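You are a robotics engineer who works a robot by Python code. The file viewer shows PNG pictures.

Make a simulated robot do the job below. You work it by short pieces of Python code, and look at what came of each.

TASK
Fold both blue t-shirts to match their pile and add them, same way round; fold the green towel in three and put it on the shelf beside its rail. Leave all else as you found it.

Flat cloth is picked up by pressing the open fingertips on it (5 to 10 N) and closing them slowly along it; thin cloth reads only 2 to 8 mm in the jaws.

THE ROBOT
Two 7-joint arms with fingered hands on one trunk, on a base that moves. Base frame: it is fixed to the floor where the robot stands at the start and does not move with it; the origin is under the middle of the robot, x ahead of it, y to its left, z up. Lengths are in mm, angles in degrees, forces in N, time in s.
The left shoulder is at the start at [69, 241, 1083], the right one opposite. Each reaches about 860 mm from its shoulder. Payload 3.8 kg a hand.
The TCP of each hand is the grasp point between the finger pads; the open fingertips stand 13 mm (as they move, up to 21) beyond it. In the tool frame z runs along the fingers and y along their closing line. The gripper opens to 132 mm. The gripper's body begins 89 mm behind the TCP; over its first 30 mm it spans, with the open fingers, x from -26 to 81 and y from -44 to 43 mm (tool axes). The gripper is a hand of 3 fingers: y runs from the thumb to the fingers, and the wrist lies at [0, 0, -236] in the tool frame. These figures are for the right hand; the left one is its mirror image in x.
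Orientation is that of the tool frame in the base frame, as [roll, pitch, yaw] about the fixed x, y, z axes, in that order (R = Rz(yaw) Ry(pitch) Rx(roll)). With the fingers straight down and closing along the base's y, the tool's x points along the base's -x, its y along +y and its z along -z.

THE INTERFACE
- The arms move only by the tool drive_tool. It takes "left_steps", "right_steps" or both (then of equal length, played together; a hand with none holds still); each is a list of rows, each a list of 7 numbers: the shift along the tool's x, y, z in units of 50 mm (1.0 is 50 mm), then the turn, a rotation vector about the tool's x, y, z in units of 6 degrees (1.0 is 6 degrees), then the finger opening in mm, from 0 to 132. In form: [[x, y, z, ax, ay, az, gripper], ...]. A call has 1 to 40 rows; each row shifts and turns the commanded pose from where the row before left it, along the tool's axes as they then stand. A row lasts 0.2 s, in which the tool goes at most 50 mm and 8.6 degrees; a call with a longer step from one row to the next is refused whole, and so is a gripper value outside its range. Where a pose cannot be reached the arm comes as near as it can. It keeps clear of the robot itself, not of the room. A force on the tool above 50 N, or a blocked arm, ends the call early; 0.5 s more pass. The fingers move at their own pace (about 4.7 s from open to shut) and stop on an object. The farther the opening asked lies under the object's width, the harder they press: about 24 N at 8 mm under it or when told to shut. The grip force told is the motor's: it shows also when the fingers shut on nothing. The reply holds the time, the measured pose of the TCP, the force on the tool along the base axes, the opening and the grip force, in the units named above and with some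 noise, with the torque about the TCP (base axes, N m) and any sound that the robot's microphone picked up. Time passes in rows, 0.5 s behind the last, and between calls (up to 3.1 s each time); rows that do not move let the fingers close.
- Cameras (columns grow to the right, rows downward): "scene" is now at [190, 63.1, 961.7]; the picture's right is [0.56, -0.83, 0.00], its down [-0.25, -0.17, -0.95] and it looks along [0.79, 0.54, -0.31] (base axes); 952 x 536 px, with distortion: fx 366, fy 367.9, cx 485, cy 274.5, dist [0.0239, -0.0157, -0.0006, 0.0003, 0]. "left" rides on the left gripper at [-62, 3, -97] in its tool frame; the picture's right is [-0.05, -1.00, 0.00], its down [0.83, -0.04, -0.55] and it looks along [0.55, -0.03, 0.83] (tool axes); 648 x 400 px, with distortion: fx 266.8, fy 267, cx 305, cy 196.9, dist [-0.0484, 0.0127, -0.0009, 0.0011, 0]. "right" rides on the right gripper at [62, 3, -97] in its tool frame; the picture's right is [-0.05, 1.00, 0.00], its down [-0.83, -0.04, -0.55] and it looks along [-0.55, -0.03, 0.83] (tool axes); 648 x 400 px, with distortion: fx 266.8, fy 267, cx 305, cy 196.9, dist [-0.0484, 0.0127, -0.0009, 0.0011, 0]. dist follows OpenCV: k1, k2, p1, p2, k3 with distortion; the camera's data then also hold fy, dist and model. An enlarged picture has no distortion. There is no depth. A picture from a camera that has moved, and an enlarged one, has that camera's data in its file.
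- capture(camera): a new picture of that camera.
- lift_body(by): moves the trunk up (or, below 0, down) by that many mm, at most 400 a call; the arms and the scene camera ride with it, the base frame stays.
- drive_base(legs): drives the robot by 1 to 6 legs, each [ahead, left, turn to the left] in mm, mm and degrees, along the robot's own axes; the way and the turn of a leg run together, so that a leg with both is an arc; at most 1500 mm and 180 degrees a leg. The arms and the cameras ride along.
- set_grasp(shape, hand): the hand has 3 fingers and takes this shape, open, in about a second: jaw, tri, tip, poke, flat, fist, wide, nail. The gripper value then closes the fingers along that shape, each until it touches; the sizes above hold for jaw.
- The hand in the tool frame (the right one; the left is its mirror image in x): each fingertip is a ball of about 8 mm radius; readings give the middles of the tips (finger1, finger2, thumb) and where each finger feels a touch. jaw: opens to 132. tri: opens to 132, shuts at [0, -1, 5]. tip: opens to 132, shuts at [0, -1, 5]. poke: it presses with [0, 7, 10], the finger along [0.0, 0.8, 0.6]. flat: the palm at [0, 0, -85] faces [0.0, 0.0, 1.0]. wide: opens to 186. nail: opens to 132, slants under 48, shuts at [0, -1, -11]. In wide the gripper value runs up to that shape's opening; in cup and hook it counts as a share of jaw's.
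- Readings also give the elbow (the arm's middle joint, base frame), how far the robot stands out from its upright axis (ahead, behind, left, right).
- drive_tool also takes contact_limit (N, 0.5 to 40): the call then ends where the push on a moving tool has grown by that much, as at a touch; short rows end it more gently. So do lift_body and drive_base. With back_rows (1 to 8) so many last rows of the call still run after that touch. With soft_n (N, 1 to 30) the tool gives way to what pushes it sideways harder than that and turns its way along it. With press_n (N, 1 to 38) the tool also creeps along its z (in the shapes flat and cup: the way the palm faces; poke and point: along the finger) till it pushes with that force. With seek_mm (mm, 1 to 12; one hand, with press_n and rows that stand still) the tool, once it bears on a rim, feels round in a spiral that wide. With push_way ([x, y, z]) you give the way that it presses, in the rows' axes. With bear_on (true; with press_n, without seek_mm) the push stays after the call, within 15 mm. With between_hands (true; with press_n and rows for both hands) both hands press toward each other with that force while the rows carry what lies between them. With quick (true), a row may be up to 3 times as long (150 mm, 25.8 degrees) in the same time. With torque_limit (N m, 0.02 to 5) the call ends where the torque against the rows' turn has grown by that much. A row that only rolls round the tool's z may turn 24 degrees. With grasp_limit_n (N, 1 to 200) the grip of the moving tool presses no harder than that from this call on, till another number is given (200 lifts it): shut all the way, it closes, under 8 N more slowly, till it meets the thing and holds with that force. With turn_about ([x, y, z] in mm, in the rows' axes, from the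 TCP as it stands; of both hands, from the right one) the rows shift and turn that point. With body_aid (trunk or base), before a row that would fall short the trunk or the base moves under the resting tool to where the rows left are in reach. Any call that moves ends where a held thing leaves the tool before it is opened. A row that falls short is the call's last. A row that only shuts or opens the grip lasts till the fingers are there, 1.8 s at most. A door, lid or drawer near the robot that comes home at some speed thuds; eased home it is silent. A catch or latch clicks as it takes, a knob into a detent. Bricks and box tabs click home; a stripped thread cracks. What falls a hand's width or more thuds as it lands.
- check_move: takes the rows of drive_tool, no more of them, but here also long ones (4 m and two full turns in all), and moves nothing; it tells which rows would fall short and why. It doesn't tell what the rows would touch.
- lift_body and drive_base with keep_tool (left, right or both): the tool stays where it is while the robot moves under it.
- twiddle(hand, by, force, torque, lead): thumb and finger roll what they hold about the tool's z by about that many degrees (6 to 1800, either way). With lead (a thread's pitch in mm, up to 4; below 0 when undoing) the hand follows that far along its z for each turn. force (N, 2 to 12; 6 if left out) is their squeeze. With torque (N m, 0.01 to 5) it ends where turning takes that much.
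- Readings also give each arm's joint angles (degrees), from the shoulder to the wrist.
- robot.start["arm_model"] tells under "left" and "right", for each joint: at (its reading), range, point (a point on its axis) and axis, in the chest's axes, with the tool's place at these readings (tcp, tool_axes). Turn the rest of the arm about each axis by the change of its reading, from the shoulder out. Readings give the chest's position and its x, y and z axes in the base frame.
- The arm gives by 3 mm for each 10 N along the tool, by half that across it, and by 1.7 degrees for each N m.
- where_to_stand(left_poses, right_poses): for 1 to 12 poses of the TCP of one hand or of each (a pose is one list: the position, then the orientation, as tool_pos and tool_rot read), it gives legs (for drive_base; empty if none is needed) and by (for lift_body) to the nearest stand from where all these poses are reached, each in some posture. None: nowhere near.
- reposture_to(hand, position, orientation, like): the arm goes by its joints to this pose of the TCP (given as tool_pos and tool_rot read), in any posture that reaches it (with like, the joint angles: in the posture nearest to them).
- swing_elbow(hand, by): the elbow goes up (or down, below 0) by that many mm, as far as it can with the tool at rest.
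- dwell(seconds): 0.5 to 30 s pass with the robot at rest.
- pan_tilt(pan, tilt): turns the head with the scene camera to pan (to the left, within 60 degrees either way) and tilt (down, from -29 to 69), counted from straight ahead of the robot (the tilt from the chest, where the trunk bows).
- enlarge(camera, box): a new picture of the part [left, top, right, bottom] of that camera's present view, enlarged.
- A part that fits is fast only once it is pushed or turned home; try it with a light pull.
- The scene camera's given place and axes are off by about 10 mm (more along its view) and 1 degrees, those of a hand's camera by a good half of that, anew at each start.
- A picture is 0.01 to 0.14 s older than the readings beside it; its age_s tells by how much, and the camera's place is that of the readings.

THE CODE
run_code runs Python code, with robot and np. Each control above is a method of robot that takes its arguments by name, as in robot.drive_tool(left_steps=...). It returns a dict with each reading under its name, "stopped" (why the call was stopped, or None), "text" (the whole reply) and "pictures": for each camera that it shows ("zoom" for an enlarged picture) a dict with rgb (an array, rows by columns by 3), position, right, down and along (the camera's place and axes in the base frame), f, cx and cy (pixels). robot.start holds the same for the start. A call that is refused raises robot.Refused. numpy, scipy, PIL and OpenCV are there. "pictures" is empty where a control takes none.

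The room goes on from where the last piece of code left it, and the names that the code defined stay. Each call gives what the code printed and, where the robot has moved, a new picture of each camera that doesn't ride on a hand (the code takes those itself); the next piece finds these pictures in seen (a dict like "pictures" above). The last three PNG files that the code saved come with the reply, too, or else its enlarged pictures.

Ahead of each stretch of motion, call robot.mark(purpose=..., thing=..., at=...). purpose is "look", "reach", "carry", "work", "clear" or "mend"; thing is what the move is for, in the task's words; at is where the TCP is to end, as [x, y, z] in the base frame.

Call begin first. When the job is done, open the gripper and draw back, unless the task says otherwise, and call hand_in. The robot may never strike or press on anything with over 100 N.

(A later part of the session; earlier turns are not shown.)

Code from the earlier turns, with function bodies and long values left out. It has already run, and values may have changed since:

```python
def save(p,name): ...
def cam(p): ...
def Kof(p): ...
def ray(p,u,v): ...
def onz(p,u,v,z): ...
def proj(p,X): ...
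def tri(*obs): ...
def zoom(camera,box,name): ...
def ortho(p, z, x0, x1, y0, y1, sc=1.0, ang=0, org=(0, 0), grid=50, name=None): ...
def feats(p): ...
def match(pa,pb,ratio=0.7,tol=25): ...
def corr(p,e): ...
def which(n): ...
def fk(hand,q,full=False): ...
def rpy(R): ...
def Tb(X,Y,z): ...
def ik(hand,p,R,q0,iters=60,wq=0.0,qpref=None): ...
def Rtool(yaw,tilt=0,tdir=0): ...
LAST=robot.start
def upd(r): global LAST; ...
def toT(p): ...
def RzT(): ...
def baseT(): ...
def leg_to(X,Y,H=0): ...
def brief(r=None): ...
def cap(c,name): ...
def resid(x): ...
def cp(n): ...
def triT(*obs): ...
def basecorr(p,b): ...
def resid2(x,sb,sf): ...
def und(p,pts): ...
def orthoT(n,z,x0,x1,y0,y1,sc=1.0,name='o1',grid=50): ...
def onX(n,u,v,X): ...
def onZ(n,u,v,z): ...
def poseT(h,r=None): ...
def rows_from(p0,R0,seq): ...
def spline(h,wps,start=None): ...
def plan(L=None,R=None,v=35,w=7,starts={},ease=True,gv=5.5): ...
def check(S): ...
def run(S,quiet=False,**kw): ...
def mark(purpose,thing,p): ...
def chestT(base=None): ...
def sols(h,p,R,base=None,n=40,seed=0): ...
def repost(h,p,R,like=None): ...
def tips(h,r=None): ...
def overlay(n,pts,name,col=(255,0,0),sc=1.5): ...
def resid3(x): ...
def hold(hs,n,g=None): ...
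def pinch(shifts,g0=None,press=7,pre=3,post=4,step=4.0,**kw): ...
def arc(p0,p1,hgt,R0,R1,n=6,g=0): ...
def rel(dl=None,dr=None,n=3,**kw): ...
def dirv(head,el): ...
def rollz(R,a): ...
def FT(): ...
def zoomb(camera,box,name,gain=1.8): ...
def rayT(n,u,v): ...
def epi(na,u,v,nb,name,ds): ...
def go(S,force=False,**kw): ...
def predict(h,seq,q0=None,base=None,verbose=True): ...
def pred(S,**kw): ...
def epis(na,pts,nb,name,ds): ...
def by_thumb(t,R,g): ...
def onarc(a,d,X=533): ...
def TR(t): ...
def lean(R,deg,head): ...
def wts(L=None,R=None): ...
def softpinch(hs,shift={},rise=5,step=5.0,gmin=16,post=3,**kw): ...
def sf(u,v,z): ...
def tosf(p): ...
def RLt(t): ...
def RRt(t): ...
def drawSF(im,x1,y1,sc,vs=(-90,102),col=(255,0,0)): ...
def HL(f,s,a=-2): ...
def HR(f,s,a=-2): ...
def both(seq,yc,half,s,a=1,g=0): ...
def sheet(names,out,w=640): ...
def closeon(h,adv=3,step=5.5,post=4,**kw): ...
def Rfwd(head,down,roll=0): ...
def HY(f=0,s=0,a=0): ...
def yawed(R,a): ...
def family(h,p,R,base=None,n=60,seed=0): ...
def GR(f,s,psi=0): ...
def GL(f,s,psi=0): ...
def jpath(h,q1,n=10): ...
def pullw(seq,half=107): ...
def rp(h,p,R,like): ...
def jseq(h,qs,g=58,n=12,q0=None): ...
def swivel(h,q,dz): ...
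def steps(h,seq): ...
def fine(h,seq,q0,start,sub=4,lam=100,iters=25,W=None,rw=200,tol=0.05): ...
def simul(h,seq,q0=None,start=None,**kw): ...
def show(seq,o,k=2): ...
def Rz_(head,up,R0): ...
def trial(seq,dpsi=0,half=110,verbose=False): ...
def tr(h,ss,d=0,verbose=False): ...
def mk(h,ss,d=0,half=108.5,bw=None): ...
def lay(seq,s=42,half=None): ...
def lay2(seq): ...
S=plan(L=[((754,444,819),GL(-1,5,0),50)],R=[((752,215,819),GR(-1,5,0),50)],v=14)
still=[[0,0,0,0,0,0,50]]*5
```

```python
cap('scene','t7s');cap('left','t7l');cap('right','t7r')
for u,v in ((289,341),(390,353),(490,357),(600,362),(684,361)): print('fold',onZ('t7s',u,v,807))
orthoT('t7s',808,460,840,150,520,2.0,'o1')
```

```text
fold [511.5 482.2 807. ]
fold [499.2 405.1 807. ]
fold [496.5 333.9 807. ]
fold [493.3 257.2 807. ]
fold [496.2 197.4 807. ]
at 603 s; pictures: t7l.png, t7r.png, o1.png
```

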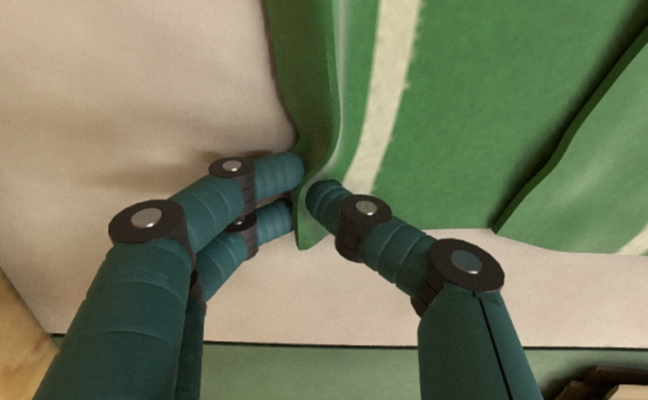

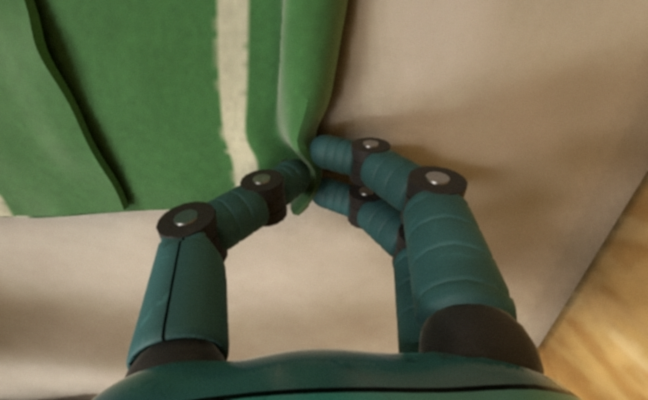

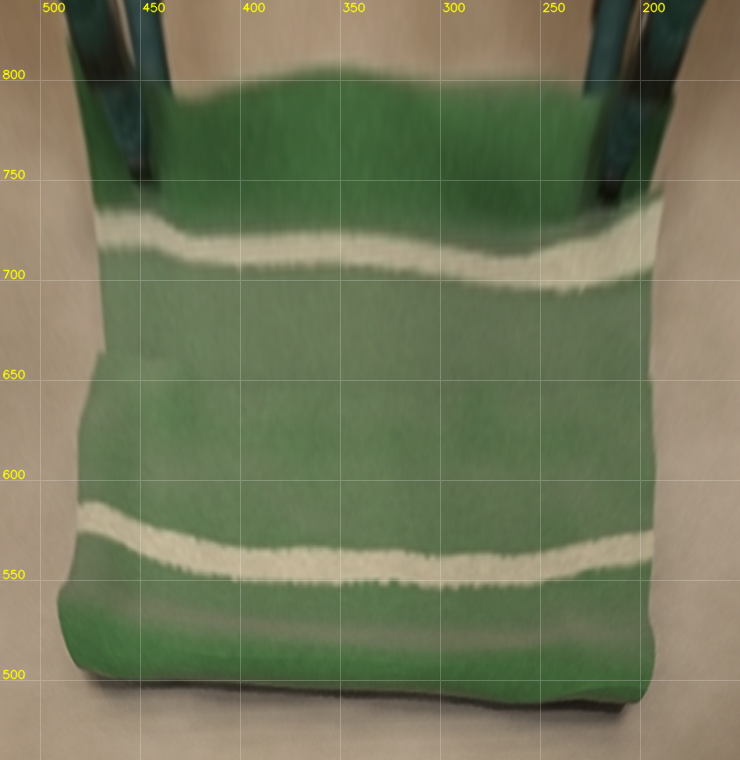

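```python
def arc(seq,dl=9,yl=445,yr=216):
    L=[((X+dl*k,yl+dy,z),GL(f,s,0),g) for X,z,f,s,k,dy,g in seq];R=[((X,yr-dy+1,z),GR(f,s,0),g) for X,z,f,s,k,dy,g in seq];return L,R
L2,R2=arc([(735,850,0,6,0.3,0,0),(690,900,6,9,0.5,0,0),(635,915,14,13,0.7,0,0),(572,888,24,18,1,1,0),(531,843,30,24,1,2,0)])
S=plan(L=L2,R=R2,v=18,w=5)
for h in S: show(S[h],simul(h,S[h]),3)
print(check(S))
```

```text
[734. 445. 858.] [115.  45. -88.  65. 105. -76.  42.] 0.0 [ 494.  651. 1131.] [ 730.  472. 1093.]
[701. 445. 896.] [118.  55. -87.  83. 103. -73.  51.] 0.0 [ 474.  695. 1160.] [ 680.  480. 1129.]
[655. 445. 914.] [119.  65. -87. 103.  97. -66.  62.] 0.0 [ 444.  742. 1176.] [ 607.  494. 1140.]
[608. 445. 905.] [117.  73. -88. 122.  84. -58.  75.] 0.0 [ 415.  779. 1176.] [ 532.  509. 1119.]
[566. 446. 876.] [111.  78. -89. 136.  64. -52.  88.] 0.0 [ 394.  804. 1157.] [ 470.  527. 1076.]
[540. 447. 843.] [101.  80. -90. 142.  44. -48.  97.] 0.0 [ 380.  821. 1128.] [ 432.  543. 1030.]
[731. 217. 858.] [114.  48. -87.  68. 104. -76.  44.] 0.0 [ 497.    3. 1131.] [ 727.  190. 1093.]
[697. 217. 896.] [117.  57. -86.  85. 102. -73.  53.] 0.0 [ 477.  -40. 1158.] [ 676.  182. 1129.]
[649. 217. 914.] [118.  67. -85. 106.  96. -66.  64.] 0.0 [ 446.  -86. 1173.] [ 601.  168. 1140.]
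[600. 217. 905.] [115.  75. -86. 125.  82. -59.  77.] 0.0 [ 417. -121. 1173.] [ 524.  153. 1119.]
[557. 216. 876.] [109.  80. -87. 138.  62. -54.  91.] 0.0 [ 396. -146. 1154.] [ 460.  135. 1076.]
[531. 215. 843.] [ 50.  62. -29. 143.  50. -78.  70.] 0.0 [ 336. -154.  942.] [ 423.  119. 1030.]
every row is in reach
left fingertips at the last pose, as now bent (base frame): [[451.0, 533.0, 849.0], [452.0, 556.0, 840.0], [435.0, 542.0, 838.0]]
right fingertips at the last pose, as now bent (base frame): [[482.0, 329.0, 850.0], [491.0, 308.0, 841.0], [473.0, 315.0, 839.0]]
at 603 s; pictures: scene
```

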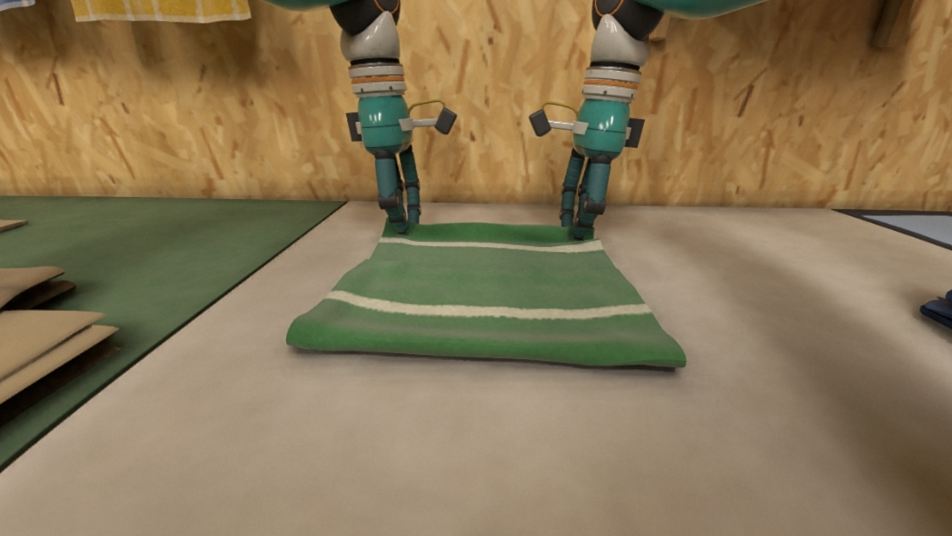

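```python
L2,R2=arc([(737,850,1,6,0.3,0,0),(702,898,10,9,0.5,0,0)])
S=plan(L=L2,R=R2,v=18,w=5)
mark('work','green towel',(531,216,843))
r=go(S)
if r and not r['stopped']:
    b=baseT();r=upd(robot.drive_base(legs=[leg_to(b[0]-80,b[1],b[2])]));brief()
```

```text
t 604.9 stopped None baseT [103.8  333.67   0.4 ] chest [70.6, 350.8, 1094.0]
  left T [706.3 444.6 897.5] z [ 0.17 -0.16 -0.97] y [0.99 0.01 0.17] F [ 0.71 -0.55 -0.7 ] gap 10.9 grip 24.3 q [117.7, 56.7, -88.0, 87.0, 99.4, -68.6, 54.3] elb [ 468.  704. 1163.]
  right T [702.2 217.5 898.3] z [ 0.17  0.15 -0.97] y [ 0.99 -0.    0.17] F [ 0.    1.02 -0.4 ] gap 8.6 grip 24.4 q [117.0, 58.5, -86.9, 89.4, 98.1, -69.4, 56.1] elb [ 472.  -47. 1162.]
t 606.4 stopped None baseT [ 26.35 330.     0.7 ] chest [-10.1, 333.8, 1094.1]
  left T [623.3 443.8 898.1] z [ 0.18 -0.16 -0.97] y [0.98 0.01 0.18] F [ 0.2  -0.55 -0.8 ] gap 10.9 grip 24.2 q [117.7, 56.9, -88.0, 87.5, 99.0, -68.3, 54.6] elb [ 386.  705. 1164.]
  right T [619.8 215.8 899.2] z [ 0.17  0.15 -0.97] y [ 0.99 -0.    0.17] F [-0.02  0.92 -0.4 ] gap 8.6 grip 24.0 q [116.9, 58.6, -86.9, 89.4, 98.2, -69.5, 55.9] elb [ 390.  -49. 1162.]
at 607 s; pictures: scene
```

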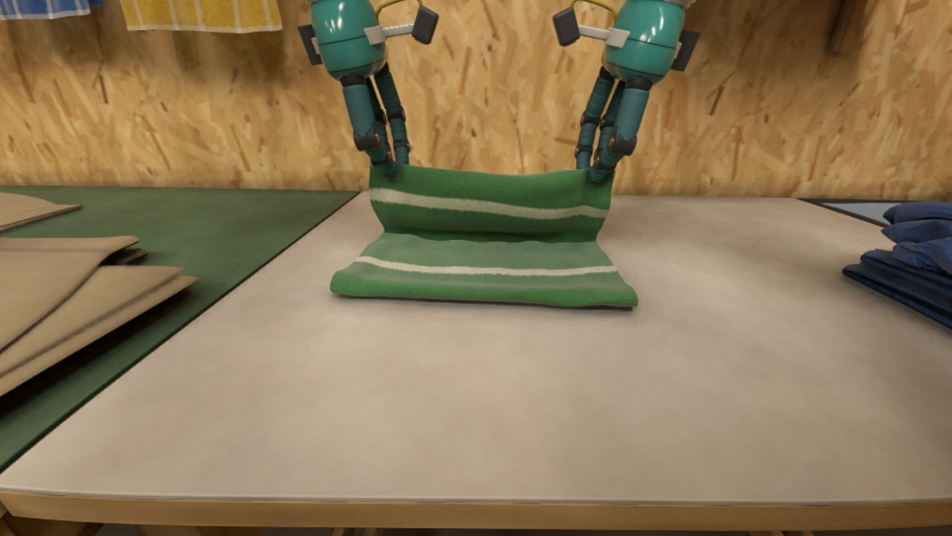

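```python
cap('scene','t8s')
for u,v in ((333,290),(400,296),(480,299),(560,303),(636,302)): print('fold',onZ('t8s',u,v,807))
L2,R2=arc([(572,884,26,11,1,2,0),(530,844,42,13,1,3,0)])
S=plan(L=L2,R=R2,v=15,w=5)
ok=True
for h in S: o=simul(h,S[h]);show(S[h],o,3);ok&=min(x[2][2] for x in o)>1000
if ok:
    r=go(S);cap('scene','t9s');cap('left','t9l');cap('right','t9r')
```

```text
fold [511.  479.7 807. ]
fold [501.8 415.1 807. ]
fold [498.8 341.5 807. ]
fold [494.2 269.1 807. ]
fold [498.6 199.1 807. ]
[595. 446. 890.] [117.  65. -91. 107.  83. -59.  70.] 0.0 [ 363.  741. 1169.] [ 512.  489. 1108.]
[562. 448. 870.] [113.  69. -93. 124.  55. -57.  90.] 0.0 [ 347.  767. 1154.] [ 435.  496. 1063.]
[539. 448. 844.] [105.  69. -94. 133.  32. -61. 103.] 0.0 [ 343.  778. 1121.] [ 385.  501. 1015.]
[587. 215. 891.] [116.  66. -89. 109.  82. -61.  72.] 0.0 [ 366.  -85. 1167.] [ 504.  173. 1108.]
[552. 215. 869.] [111.  71. -91. 127.  54. -59.  92.] 0.0 [ 351. -110. 1151.] [ 425.  166. 1063.]
[530. 214. 844.] [103.  70. -93. 135.  31. -63. 104.] 0.0 [ 348. -119. 1118.] [ 376.  161. 1015.]
t 608.9 stopped None baseT [ 26.05 330.06   0.7 ] chest [-9.6, 333.9, 1094.2]
  left T [539.8 447.5 842.9] z [ 0.65 -0.23 -0.72] y [ 0.74 -0.    0.67] F [ 0.68 -1.16 -0.4 ] gap 10.7 grip 24.2 q [104.3, 69.4, -93.4, 132.5, 31.9, -60.7, 102.7] elb [ 344.  779. 1120.]
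  right T [530.  214.5 843. ] z [ 0.65  0.22 -0.73] y [ 0.75 -0.    0.67] F [ 0.57  2.33 -0.3 ] gap 7.3 grip 24.2 q [103.1, 70.2, -92.5, 135.1, 31.3, -63.6, 104.4] elb [ 349. -118. 1117.]
at 609 s; pictures: scene, t9s.png, t9l.png, t9r.png
```

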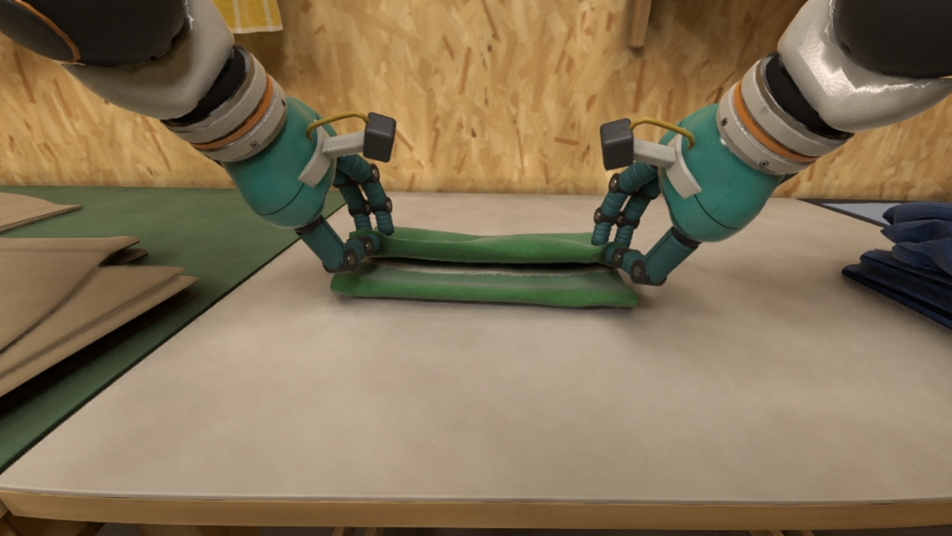

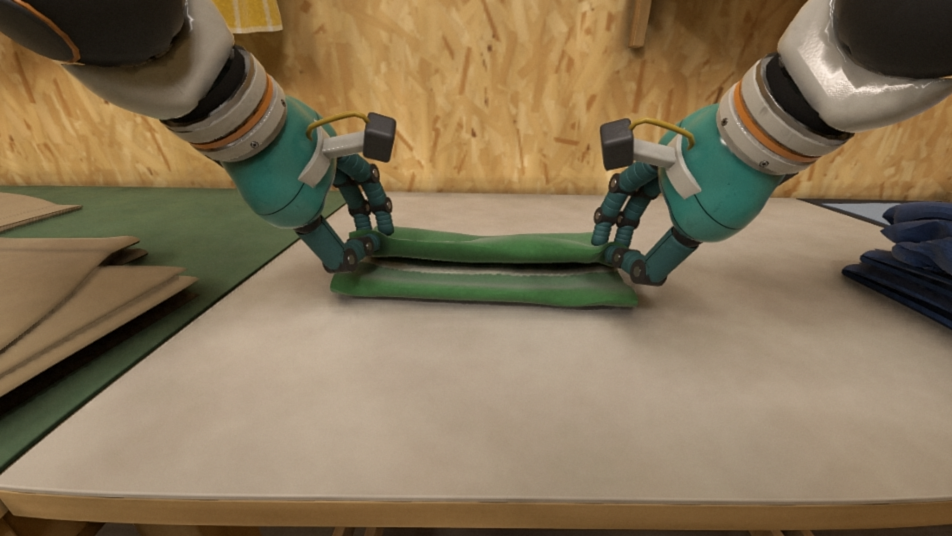

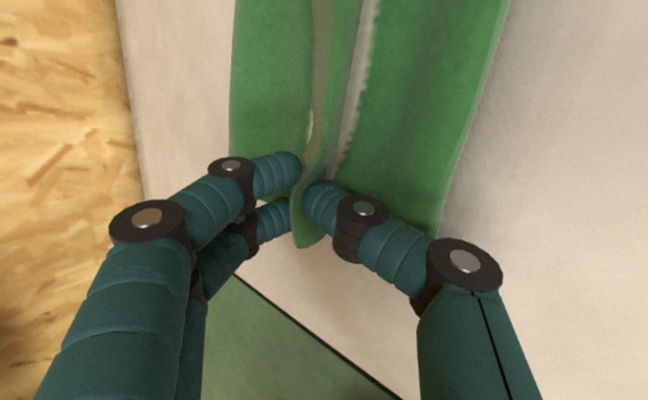

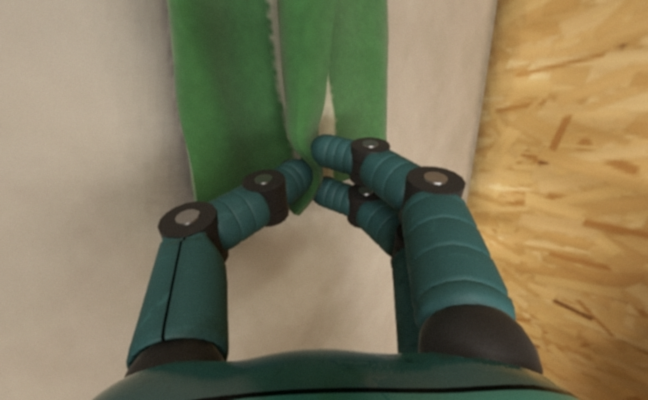

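```python
for z in (812,820,828): print(z,'far fold L',onZ('t9l',231,130,z),onZ('t9l',235,10,z),'R',onZ('t9r',387,120,z),onZ('t9r',387,10,z))
print('near fold L',onZ('t9l',441,230,810),onZ('t9l',508,5,810),'R',onZ('t9r',194,195,810),onZ('t9r',168,5,810))
print('corner',triT(('t9l',303,247),('t9s',351,234)),triT(('t9r',298,213),('t9s',622,243)))
zoomb('scene',[310,200,660,330],'z1',1.4);zoomb('left',[180,0,480,270],'z2',1.3);zoomb('right',[150,0,450,270],'z3',1.3)
```

```text
812 far fold L [642.7 431.8 812. ] [634.5 356.4 812. ] R [645.1 227.1 812. ] [639.3 303.3 812. ]
820 far fold L [630.5 430.  820. ] [622.8 359.9 820. ] R [632.3 228.6 820. ] [626.9 299.8 820. ]
828 far fold L [618.2 428.2 828. ] [611.2 363.4 828. ] R [619.6 230.  828. ] [614.5 296.4 828. ]
near fold L [490.9 455.5 810. ] [488. 374. 810.] R [485.4 208.3 810. ] [490.4 286.6 810. ]
corner (array([528., 461., 857.]), [0.5, 0.5]) (array([506., 213., 862.]), [5.3, 5.3])
at 609 s; pictures: z1.png, z2.png, z3.png
```

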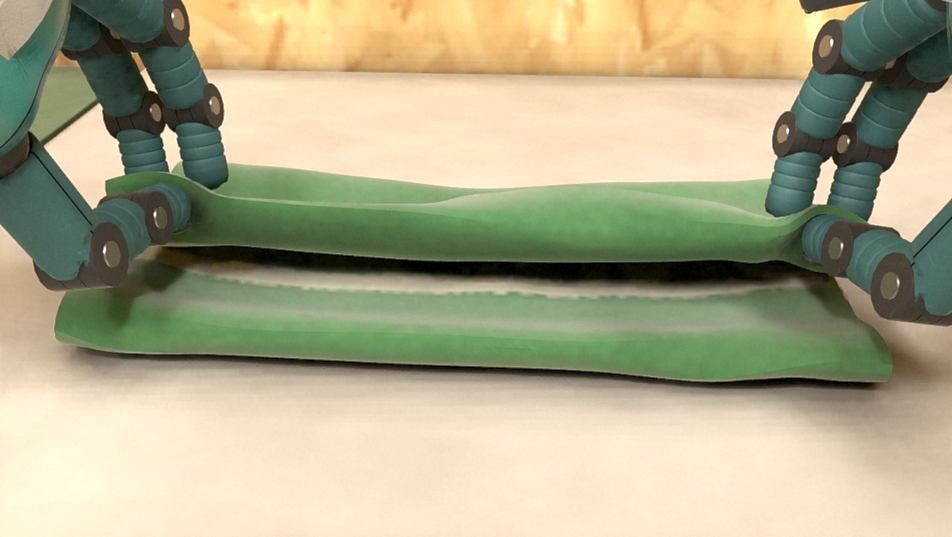

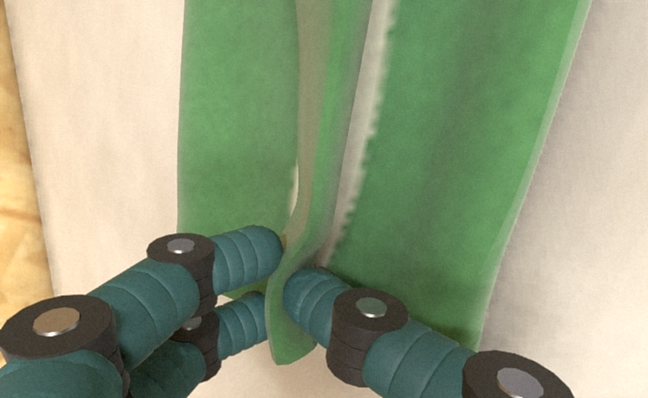

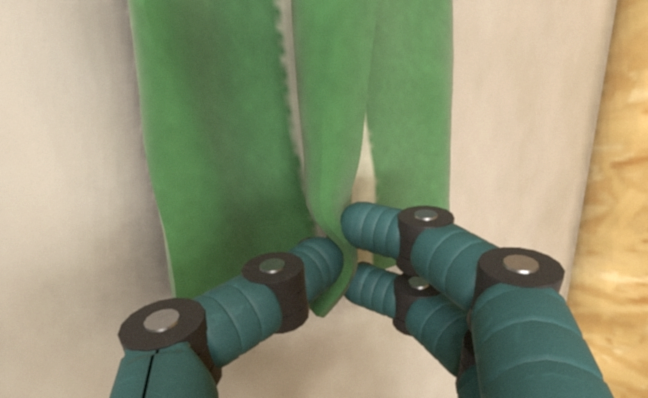

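```python
L2,R2=arc([(523,848,40,13,1,3,22),(510,849,30,12,0.9,2,40),(503,848,20,10,0.8,0,52)],yr=219)
S=plan(L=L2,R=R2,v=12,w=4)
ok=True
for h in S: o=simul(h,S[h]);show(S[h],o,4);ok&=min(x[2][2] for x in o)>1000
mark('reach','green towel',(505,220,820))
if ok:
    r=go(S);cap('scene','t10s');cap('left','t10l');cap('right','t10r');zoomb('scene',[310,200,660,330],'z1',1.2)
```

```text
[533. 448. 848.] [106.  70. -93. 133.  35. -61. 102.] 0.0 [ 342.  779. 1126.] [ 384.  501. 1023.]
[518. 447. 849.] [111.  70. -93. 130.  54. -59.  95.] 0.0 [ 345.  773. 1147.] [ 403.  496. 1050.]
[510. 445. 848.] [114.  68. -93. 125.  71. -60.  87.] 0.0 [ 353.  760. 1158.] [ 431.  486. 1067.]
[524. 217. 848.] [104.  70. -92. 136.  34. -64. 104.] 0.0 [ 349. -117. 1123.] [ 375.  164. 1023.]
[510. 218. 849.] [109.  70. -92. 133.  53. -61.  97.] 0.0 [ 351. -112. 1143.] [ 395.  169. 1050.]
[503. 220. 848.] [113.  69. -92. 127.  69. -62.  89.] 0.0 [ 359. -100. 1154.] [ 423.  179. 1067.]
t 612.4 stopped None baseT [ 26.05 330.06   0.7 ] chest [-9.7, 333.8, 1094.3]
  left T [509.6 444.4 848.5] z [ 0.34 -0.17 -0.93] y [0.94 0.   0.34] F [ 0.63 -0.43 -0.1 ] gap 51.2 grip 0.1 q [114.5, 67.7, -93.4, 124.7, 70.9, -59.9, 87.2] elb [ 353.  759. 1159.]
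  right T [503.7 219.  848.7] z [ 0.35  0.18 -0.92] y [0.94 0.   0.35] F [ 0.18  0.88 -0.2 ] gap 51.0 grip 0.0 q [112.7, 68.9, -91.6, 127.2, 68.8, -61.4, 89.3] elb [ 358. -102. 1154.]
at 612 s; pictures: scene, t10l.png, t10r.png, z1.png
```

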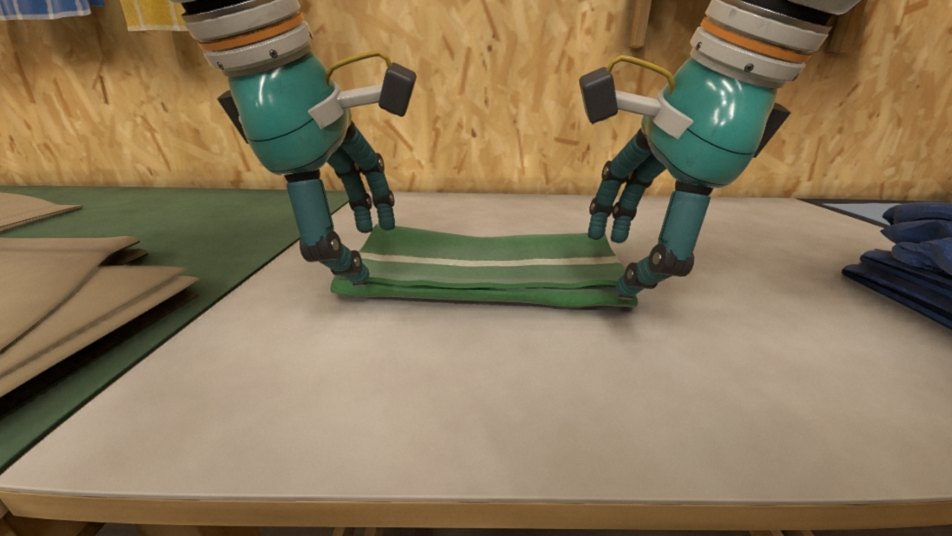

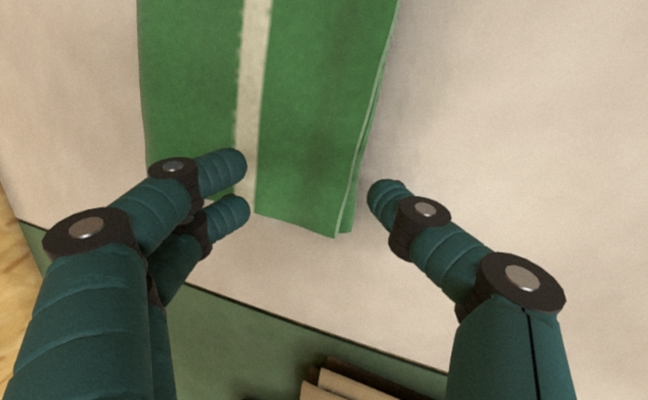

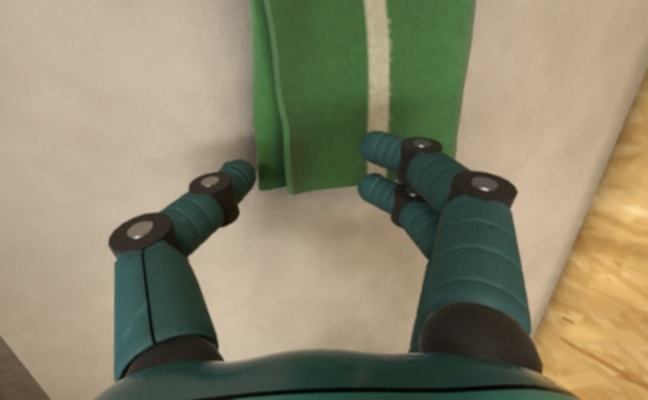

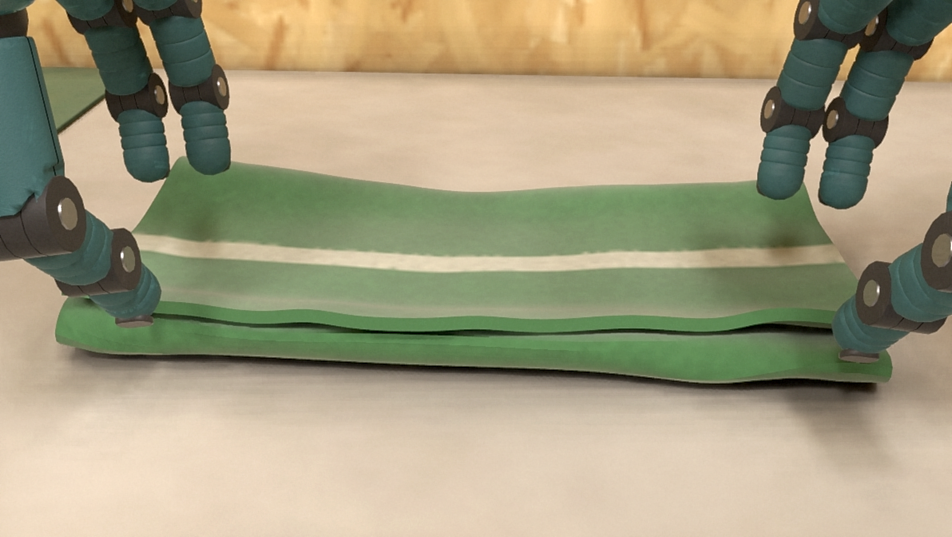

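```python
print('A corner L',triT(('t10l',334,238),('t10s',333,281)),[onZ('t10l',334,238,z) for z in (820,826)],'edge',onZ('t10l',357,150,825),onZ('t10l',385,40,825))
print('fold L',[onZ('t10l',351,232,z) for z in (808,814)],onZ('t10l',363,160,812),onZ('t10l',400,5,812))
print('A corner R',[onZ('t10r',290,193,z) for z in (815,822)],'edge',onZ('t10r',285,130,820),onZ('t10r',266,5,822))
print('fold R',triT(('t10r',259,189),('t10s',637,302)),onZ('t10r',257,150,808),onZ('t10r',250,5,808))
print('far L',onZ('t10l',146,150,820),onZ('t10l',137,5,820),'R',onZ('t10r',458,150,815),onZ('t10r',475,5,815))
print(tips('left').round(0),tips('right').round(0))
```

```text
A corner L (array([500., 475., 823.]), [1.6, 1.6]) [array([500.4, 478.6, 820. ]), array([499.3, 474.8, 826. ])] edge [493.9 425.6 825. ] [488.9 380.2 825. ]
fold L [array([492.9, 479.3, 808. ]), array([492.2, 475.8, 814. ])] [491.9 433.4 812. ] [486.3 365.4 812. ]
A corner R [array([503.1, 196. , 815. ]), array([501.1, 199.1, 822. ])] edge [501.7 235.5 820. ] [496.7 292.7 822. ]
fold R (array([485., 204., 815.]), [1.1, 1.1]) [487.2 223.8 808. ] [492.2 295.8 808. ]
far L [635.7 446.7 820. ] [624.2 363.9 820. ] R [639.9 205.2 815. ] [633.5 299.4 815. ]
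[[542. 432. 857.]
 [544. 455. 853.]
 [479. 444. 833.]] [[536. 233. 857.]
 [538. 208. 854.]
 [472. 220. 833.]]
at 612 s; pictures: none, as the robot has not moved
```

```python
PL=np.array([478+35.5,443,823.]);PR=np.array([473+35.5,228,823.])
S=plan(L=[((PL[0]-1,444,836),GL(14,8,0),57),(PL,GL(11,6,0),58)],R=[((PR[0]-2,225,836),GR(14,8,0),57),(PR,GR(11,6,0),58)],v=10,w=4)
mark('reach','green towel',PR)
r=go(S)
still=[[0,0,0,0,0,0,58]]*5
r=upd(robot.drive_tool(left_steps=still,right_steps=still,press_n=2.5));brief()
print(tips('left').round(0),tips('right').round(0))
zoomb('left',[180,80,460,270],'z2',1.3);zoomb('right',[170,70,450,260],'z3',1.3);zoomb('scene',[310,200,660,330],'z1',1.2)
```

```text
t 613.9 stopped None baseT [ 25.96 330.08   0.7 ] chest [-9.7, 333.9, 1094.3]
  left T [513.5 444.  822.7] z [ 0.19 -0.1  -0.98] y [0.98 0.   0.19] F [ 0.59 -0.63 -0.6 ] gap 57.2 grip 0.0 q [113.8, 62.0, -94.1, 115.2, 81.5, -62.9, 79.8] elb [ 372.  735. 1149.]
  right T [508.  227.9 822. ] z [ 0.19  0.1  -0.98] y [0.98 0.   0.19] F [0.1 1.  0. ] gap 57.2 grip 0.1 q [112.5, 61.5, -92.1, 116.3, 80.6, -64.9, 82.2] elb [ 382.  -69. 1143.]
t 615.2 stopped None baseT [ 25.96 330.08   0.7 ] chest [-10.2, 333.7, 1094.4]
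  left T [514.  443.  819.3] z [ 0.19 -0.1  -0.98] y [0.98 0.   0.19] F [ 0.1  -0.53  3.9 ] gap 56.9 grip 0.2 q [113.3, 61.6, -94.1, 114.7, 81.2, -62.7, 79.8] elb [ 373.  734. 1146.]
  right T [508.7 228.3 819.4] z [ 0.19  0.1  -0.98] y [0.98 0.   0.19] F [-0.2   0.55  2.4 ] gap 56.9 grip 0.1 q [112.1, 61.2, -92.2, 115.8, 80.4, -64.6, 82.1] elb [ 382.  -68. 1141.]
   left_touch [None, None, [5.2, -40.8, 14.4]]
   right_touch [None, None, [-5.3, -40.9, 14.1]]
[[550. 431. 822.]
 [551. 454. 821.]
 [478. 442. 809.]] [[545. 241. 823.]
 [545. 217. 820.]
 [472. 229. 808.]]
at 615 s; pictures: scene, z2.png, z3.png, z1.png
```

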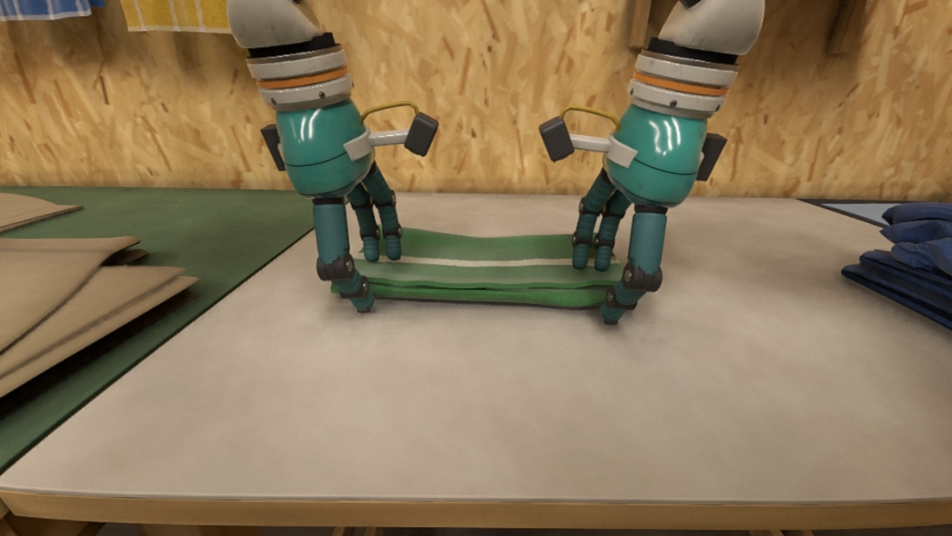

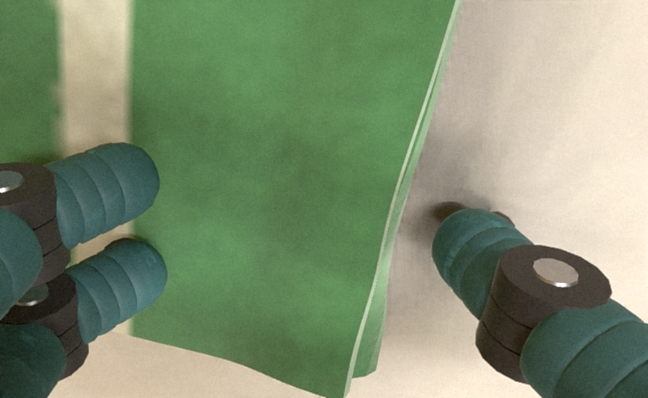

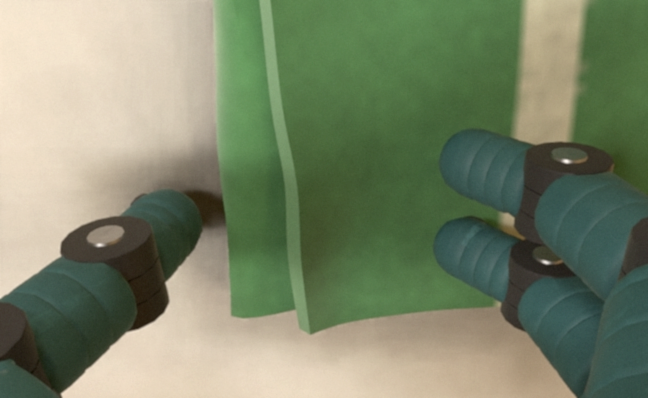

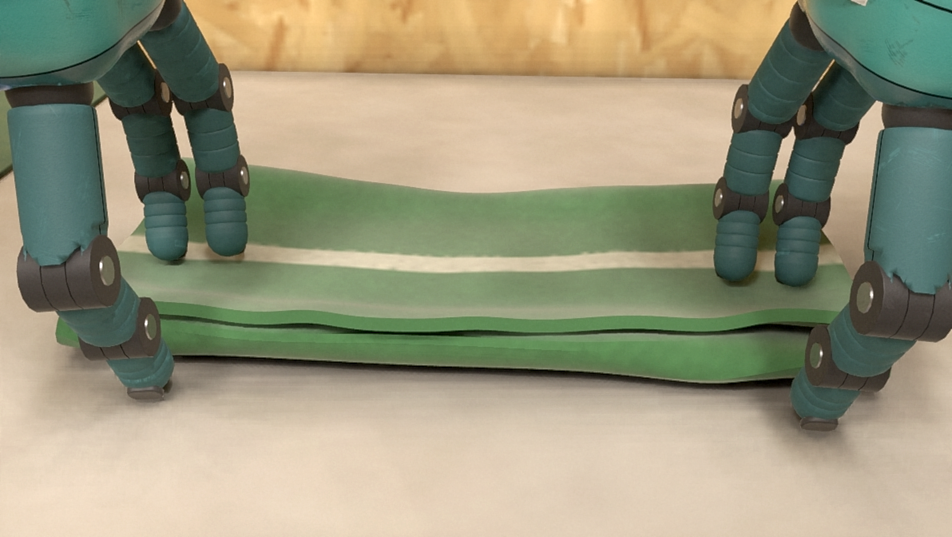

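```python
S={}
for h,Gf in (('left',GL),('right',GR)):
    th=tips(h)[2].copy();p,R=poseT(h);seq=[]
    for g in np.arange(52,16,-4.5):
        k=(57-g)/(57-16);hs=g/2+8.6;f=np.degrees(np.arcsin((10.5+4*k*k)/(2*hs)));R1=Gf(f,6,0)
        t=th+np.array([(57-g)*0.85,0,0.2]);seq.append((t-R1@np.array([0,-hs,4.2]),R1,g))
    pe=seq[-1][0];f0=f
    for i,k in enumerate((0.3,0.7,1,1,1,1)): seq.append((pe+np.array([2,0,5])*k,Gf(f0+8*k,6,0),0))
    S[h]=seq;print(h,[np.round(s_[0]) for s_ in seq[::3]],f0);o=simul(h,seq);print(o[-1][0].round(0),o[-1][2].round(0))
mark('reach','green towel',S['right'][-1][0])
r=go(S)
zoomb('left',[180,80,460,270],'z2',1.3);zoomb('right',[170,70,450,260],'z3',1.3);zoomb('scene',[310,200,660,330],'z1',1.2)
```

```text
left [array([516., 443., 818.]), array([520., 443., 819.]), array([524., 443., 819.]), array([526., 443., 823.]), array([527., 443., 825.])] 21.260147547900807
[111.  63. -96. 126.  53. -64.  98.] [ 368.  743. 1138.]
right [array([510., 228., 818.]), array([514., 228., 818.]), array([518., 228., 819.]), array([521., 228., 823.]), array([521., 228., 824.])] 21.260147547900807
[110.  62. -94. 127.  52. -67. 101.] [ 378.  -76. 1133.]
t 618.4 stopped None baseT [ 25.96 330.08   0.7 ] chest [-9.8, 333.9, 1094.6]
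  left T [527.3 442.3 822.4] z [ 0.48 -0.11 -0.87] y [ 0.87 -0.    0.49] F [-0.14 -1.2  -0.5 ] gap 13.0 grip 23.6 q [111.3, 62.9, -96.5, 125.9, 52.4, -63.9, 98.5] elb [ 369.  743. 1138.]
  right T [521.2 228.6 823.3] z [ 0.48  0.1  -0.87] y [0.88 0.   0.48] F [ 0.12  1.61 -0.3 ] gap 14.3 grip 24.3 q [110.2, 62.1, -94.5, 127.2, 52.4, -67.0, 100.4] elb [ 378.  -76. 1133.]
at 618 s; pictures: scene, z2.png, z3.png, z1.png
```

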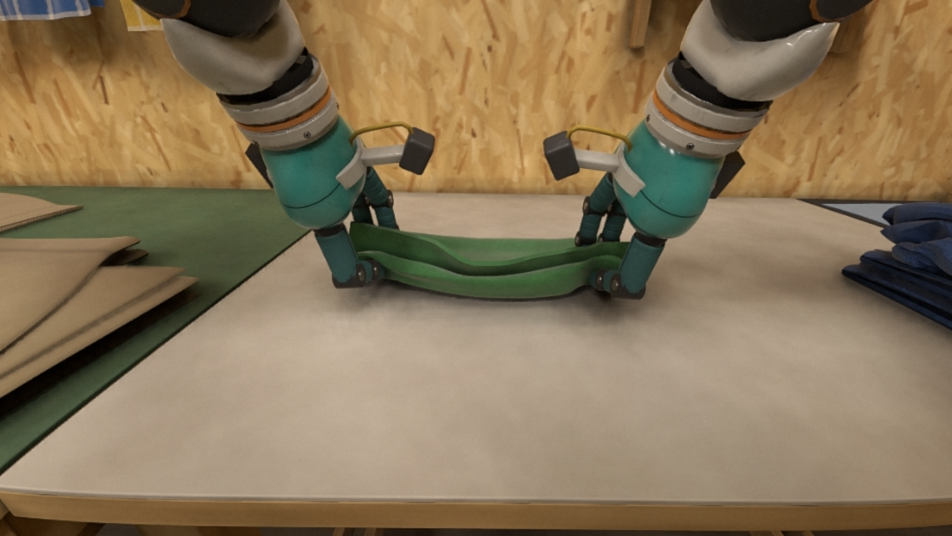

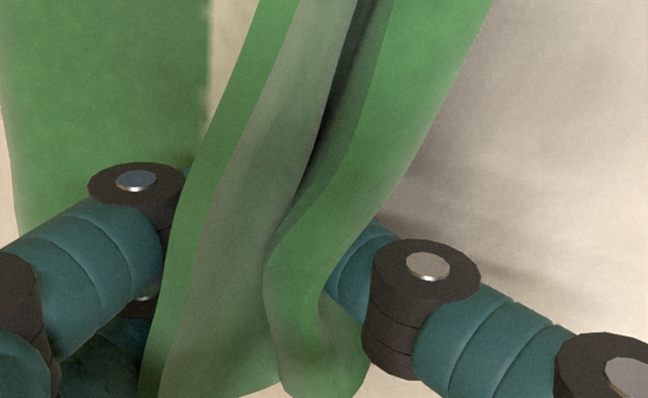

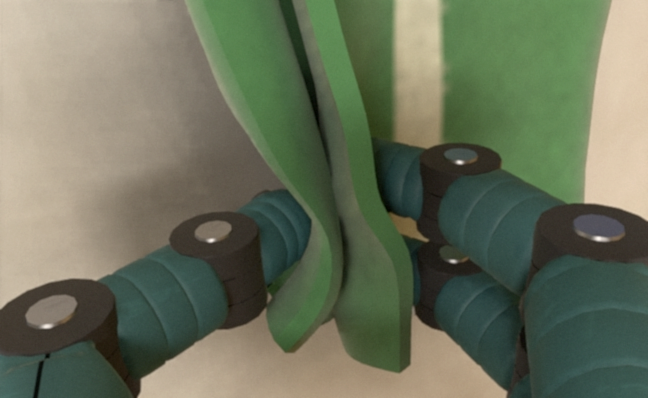

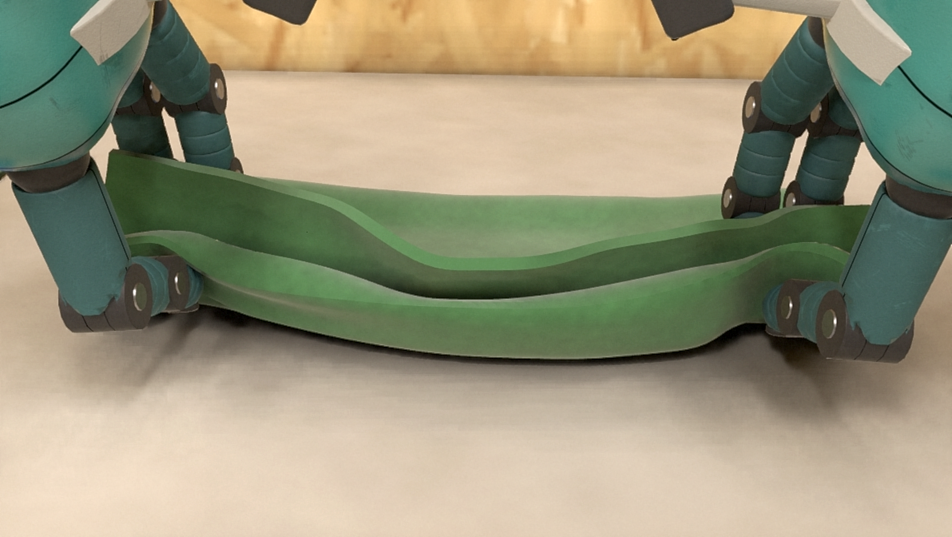

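```python
print({k:LAST[k] for k in LAST if k not in ('text','pictures') and not k.startswith(('left','right'))})
def up2(seq,s=8,yc=335.5,hf=108,dl=3):
    L=[((e[0]+dl,(e[3] if len(e)>3 else yc)+hf,e[1]),GL(e[2],s,0),0) for e in seq];R=[((e[0]-dl,(e[3] if len(e)>3 else yc)-hf,e[1]),GR(e[2],s,0),0) for e in seq];return L,R
L2,R2=up2([(545,870,29),(585,950,29),(600,1060,34),(600,1260,48)],s=10)
S=plan(L=L2,R=R2,v=[14,20,30,32],w=5)
ok=True
for h in S: o=simul(h,S[h]);show(S[h],o,4);ok&=min(x[2][2] for x in o)>1000
mark('carry','green towel',(770,-180,1202))
if ok:
    r=go(S);cap('left','t11l');cap('right','t11r')
```

```text
{'stopped': None, 't': 618.4, 'trunk travel left (down, up)': [-394.0, 88.0], 'robot x, y, heading': [-39.8, 328.7, 12.1], 'stands out': [550.0, 280.0, 480.0, 480.0], 'chest position': [-9.8, 333.9, 1094.6], 'chest axes': [[0.8896, 0.1888, -0.4159], [-0.2076, 0.9782, 0.0], [0.4069, 0.0864, 0.9094]], 'head pan, tilt': [0.0, 24.9], 'stops so far': 2}
[546. 443. 865.] [115.  67. -94. 124.  61. -59.  91.] 0.0 [ 354.  757. 1162.] [ 433.  483. 1069.]
[581. 444. 930.] [122.  68. -91. 116.  75. -60.  79.] 0.0 [ 349.  752. 1192.] [ 469.  485. 1134.]
[ 602.  444. 1032.] [131.  70. -86. 111.  84. -66.  71.] 0.0 [ 336.  749. 1229.] [ 475.  485. 1228.]
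[ 603.  444. 1153.] [140.  71. -82. 107.  88. -73.  67.] 0.0 [ 315.  745. 1268.] [ 449.  485. 1328.]
[ 603.  444. 1260.] [149.  69. -78.  97.  90. -78.  60.] 0.0 [ 303.  729. 1300.] [ 430.  485. 1416.]
[540. 228. 865.] [114.  67. -92. 126.  60. -62.  93.] 0.0 [ 364.  -92. 1156.] [ 427.  188. 1069.]
[575. 228. 930.] [120.  68. -89. 118.  73. -63.  82.] 0.0 [ 358.  -89. 1187.] [ 462.  186. 1134.]
[ 596.  228. 1032.] [129.  70. -84. 113.  83. -69.  74.] 0.0 [ 345.  -86. 1226.] [ 469.  186. 1228.]
[ 597.  228. 1153.] [139.  71. -79. 108.  87. -75.  69.] 0.0 [ 325.  -81. 1265.] [ 443.  186. 1328.]
[ 597.  228. 1260.] [148.  68. -76.  98.  89. -81.  63.] 0.0 [ 313.  -65. 1298.] [ 424.  186. 1416.]
t 622.9 stopped None baseT [ 26.05 330.06   0.7 ] chest [-9.6, 333.8, 1094.1]
  left T [ 601.9  442.1 1260.3] z [ 0.73 -0.17 -0.66] y [ 0.67 -0.    0.74] F [ 1.23 -1.47 -0.6 ] gap 11.4 grip 24.2 q [148.1, 68.2, -77.3, 97.0, 89.3, -79.4, 60.3] elb [ 305.  728. 1299.]
  right T [ 594.8  226.8 1259.6] z [ 0.74  0.18 -0.65] y [ 0.66 -0.    0.75] F [ 0.18  1.9  -0.9 ] gap 11.4 grip 24.1 q [147.1, 68.7, -74.9, 99.5, 88.0, -81.3, 63.2] elb [ 313.  -67. 1295.]
at 624 s; pictures: scene, t11l.png, t11r.png
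```

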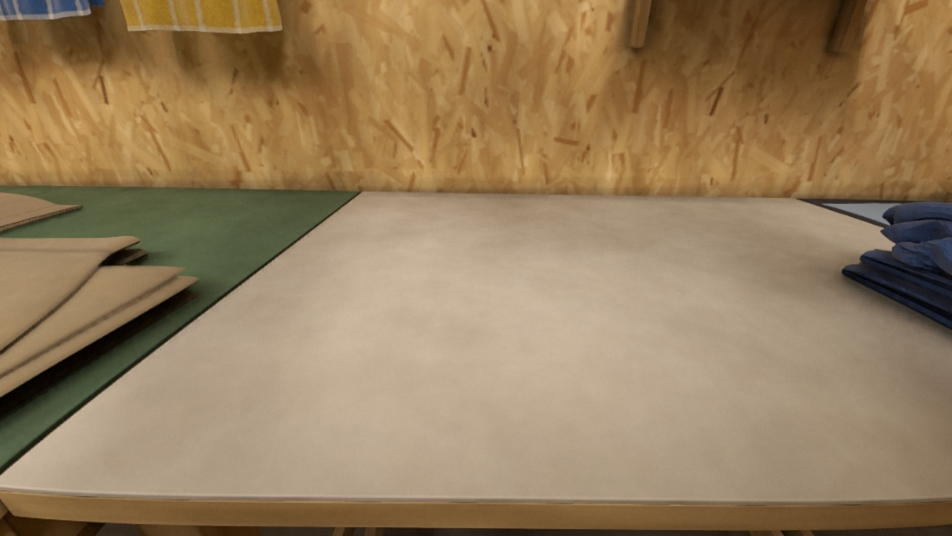

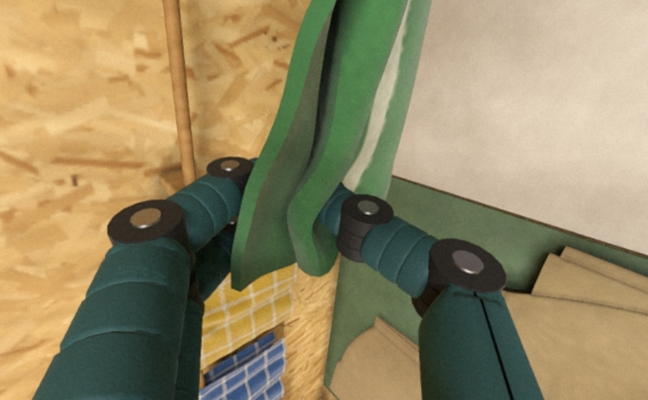

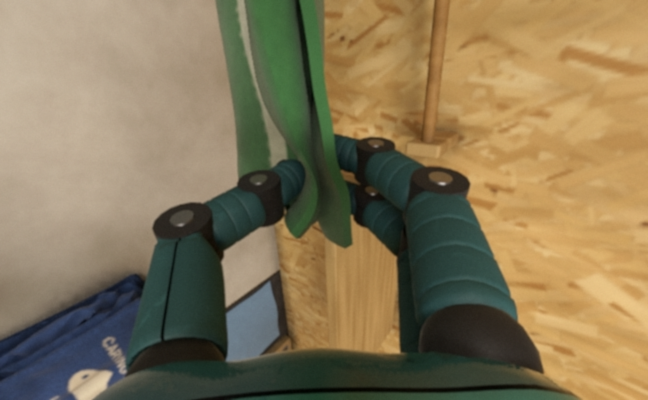

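```python
mark('carry','green towel',(770,-180,1202))
r=upd(robot.lift_body(by=85));brief()
if not r['stopped']:
    upd(robot.pan_tilt(pan=0,tilt=-10))
    r=upd(robot.drive_base(legs=[leg_to(75,-50,0)]));brief()
    print(LAST['stands out'],LAST['chest axes'])
    cap('left','t12l');cap('right','t12r');cap('scene','t12s')
```

```text
t 625.1 stopped None baseT [ 26.05 330.06   0.7 ] chest [-57.1, 323.6, 1181.3]
  left T [ 606.   442.4 1341. ] z [ 0.73 -0.18 -0.66] y [ 0.67 -0.    0.74] F [ 1.47 -1.83  0.  ] gap 11.2 grip 23.9 q [108.9, 52.1, -45.7, 86.1, 71.9, -91.7, 51.0] elb [ 318.  694. 1319.]
  right T [ 598.3  226.7 1340.7] z [ 0.74  0.17 -0.66] y [ 0.67 -0.01  0.75] F [ 0.2   2.51 -0.4 ] gap 11.4 grip 23.9 q [108.6, 52.7, -45.3, 89.3, 71.1, -93.0, 54.2] elb [ 324.  -33. 1318.]
t 630.8 stopped None baseT [ 64.89 -50.52   0.1 ] chest [62.8, -39.3, 1181.5]
  left T [ 651.4   56.7 1345.3] z [ 0.73 -0.18 -0.66] y [ 0.67 -0.01  0.74] F [ 0.56 -2.77 -0.7 ] gap 11.2 grip 24.9 q [109.2, 52.1, -45.7, 86.2, 72.0, -91.8, 51.0] elb [ 369.  311. 1321.]
  right T [ 641.8 -159.1 1344.7] z [ 0.74  0.17 -0.65] y [ 0.66 -0.01  0.75] F [ 0.22  3.12 -0.4 ] gap 11.4 grip 24.1 q [108.8, 52.8, -45.3, 89.4, 71.1, -93.0, 54.2] elb [ 368. -418. 1320.]
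[610.0, 280.0, 440.0, 440.0] [[0.9713, 0.196, -0.1347], [-0.1978, 0.9802, -0.0003], [0.132, 0.027, 0.9909]]
at 631 s; pictures: scene, t12l.png, t12r.png, t12s.png
```

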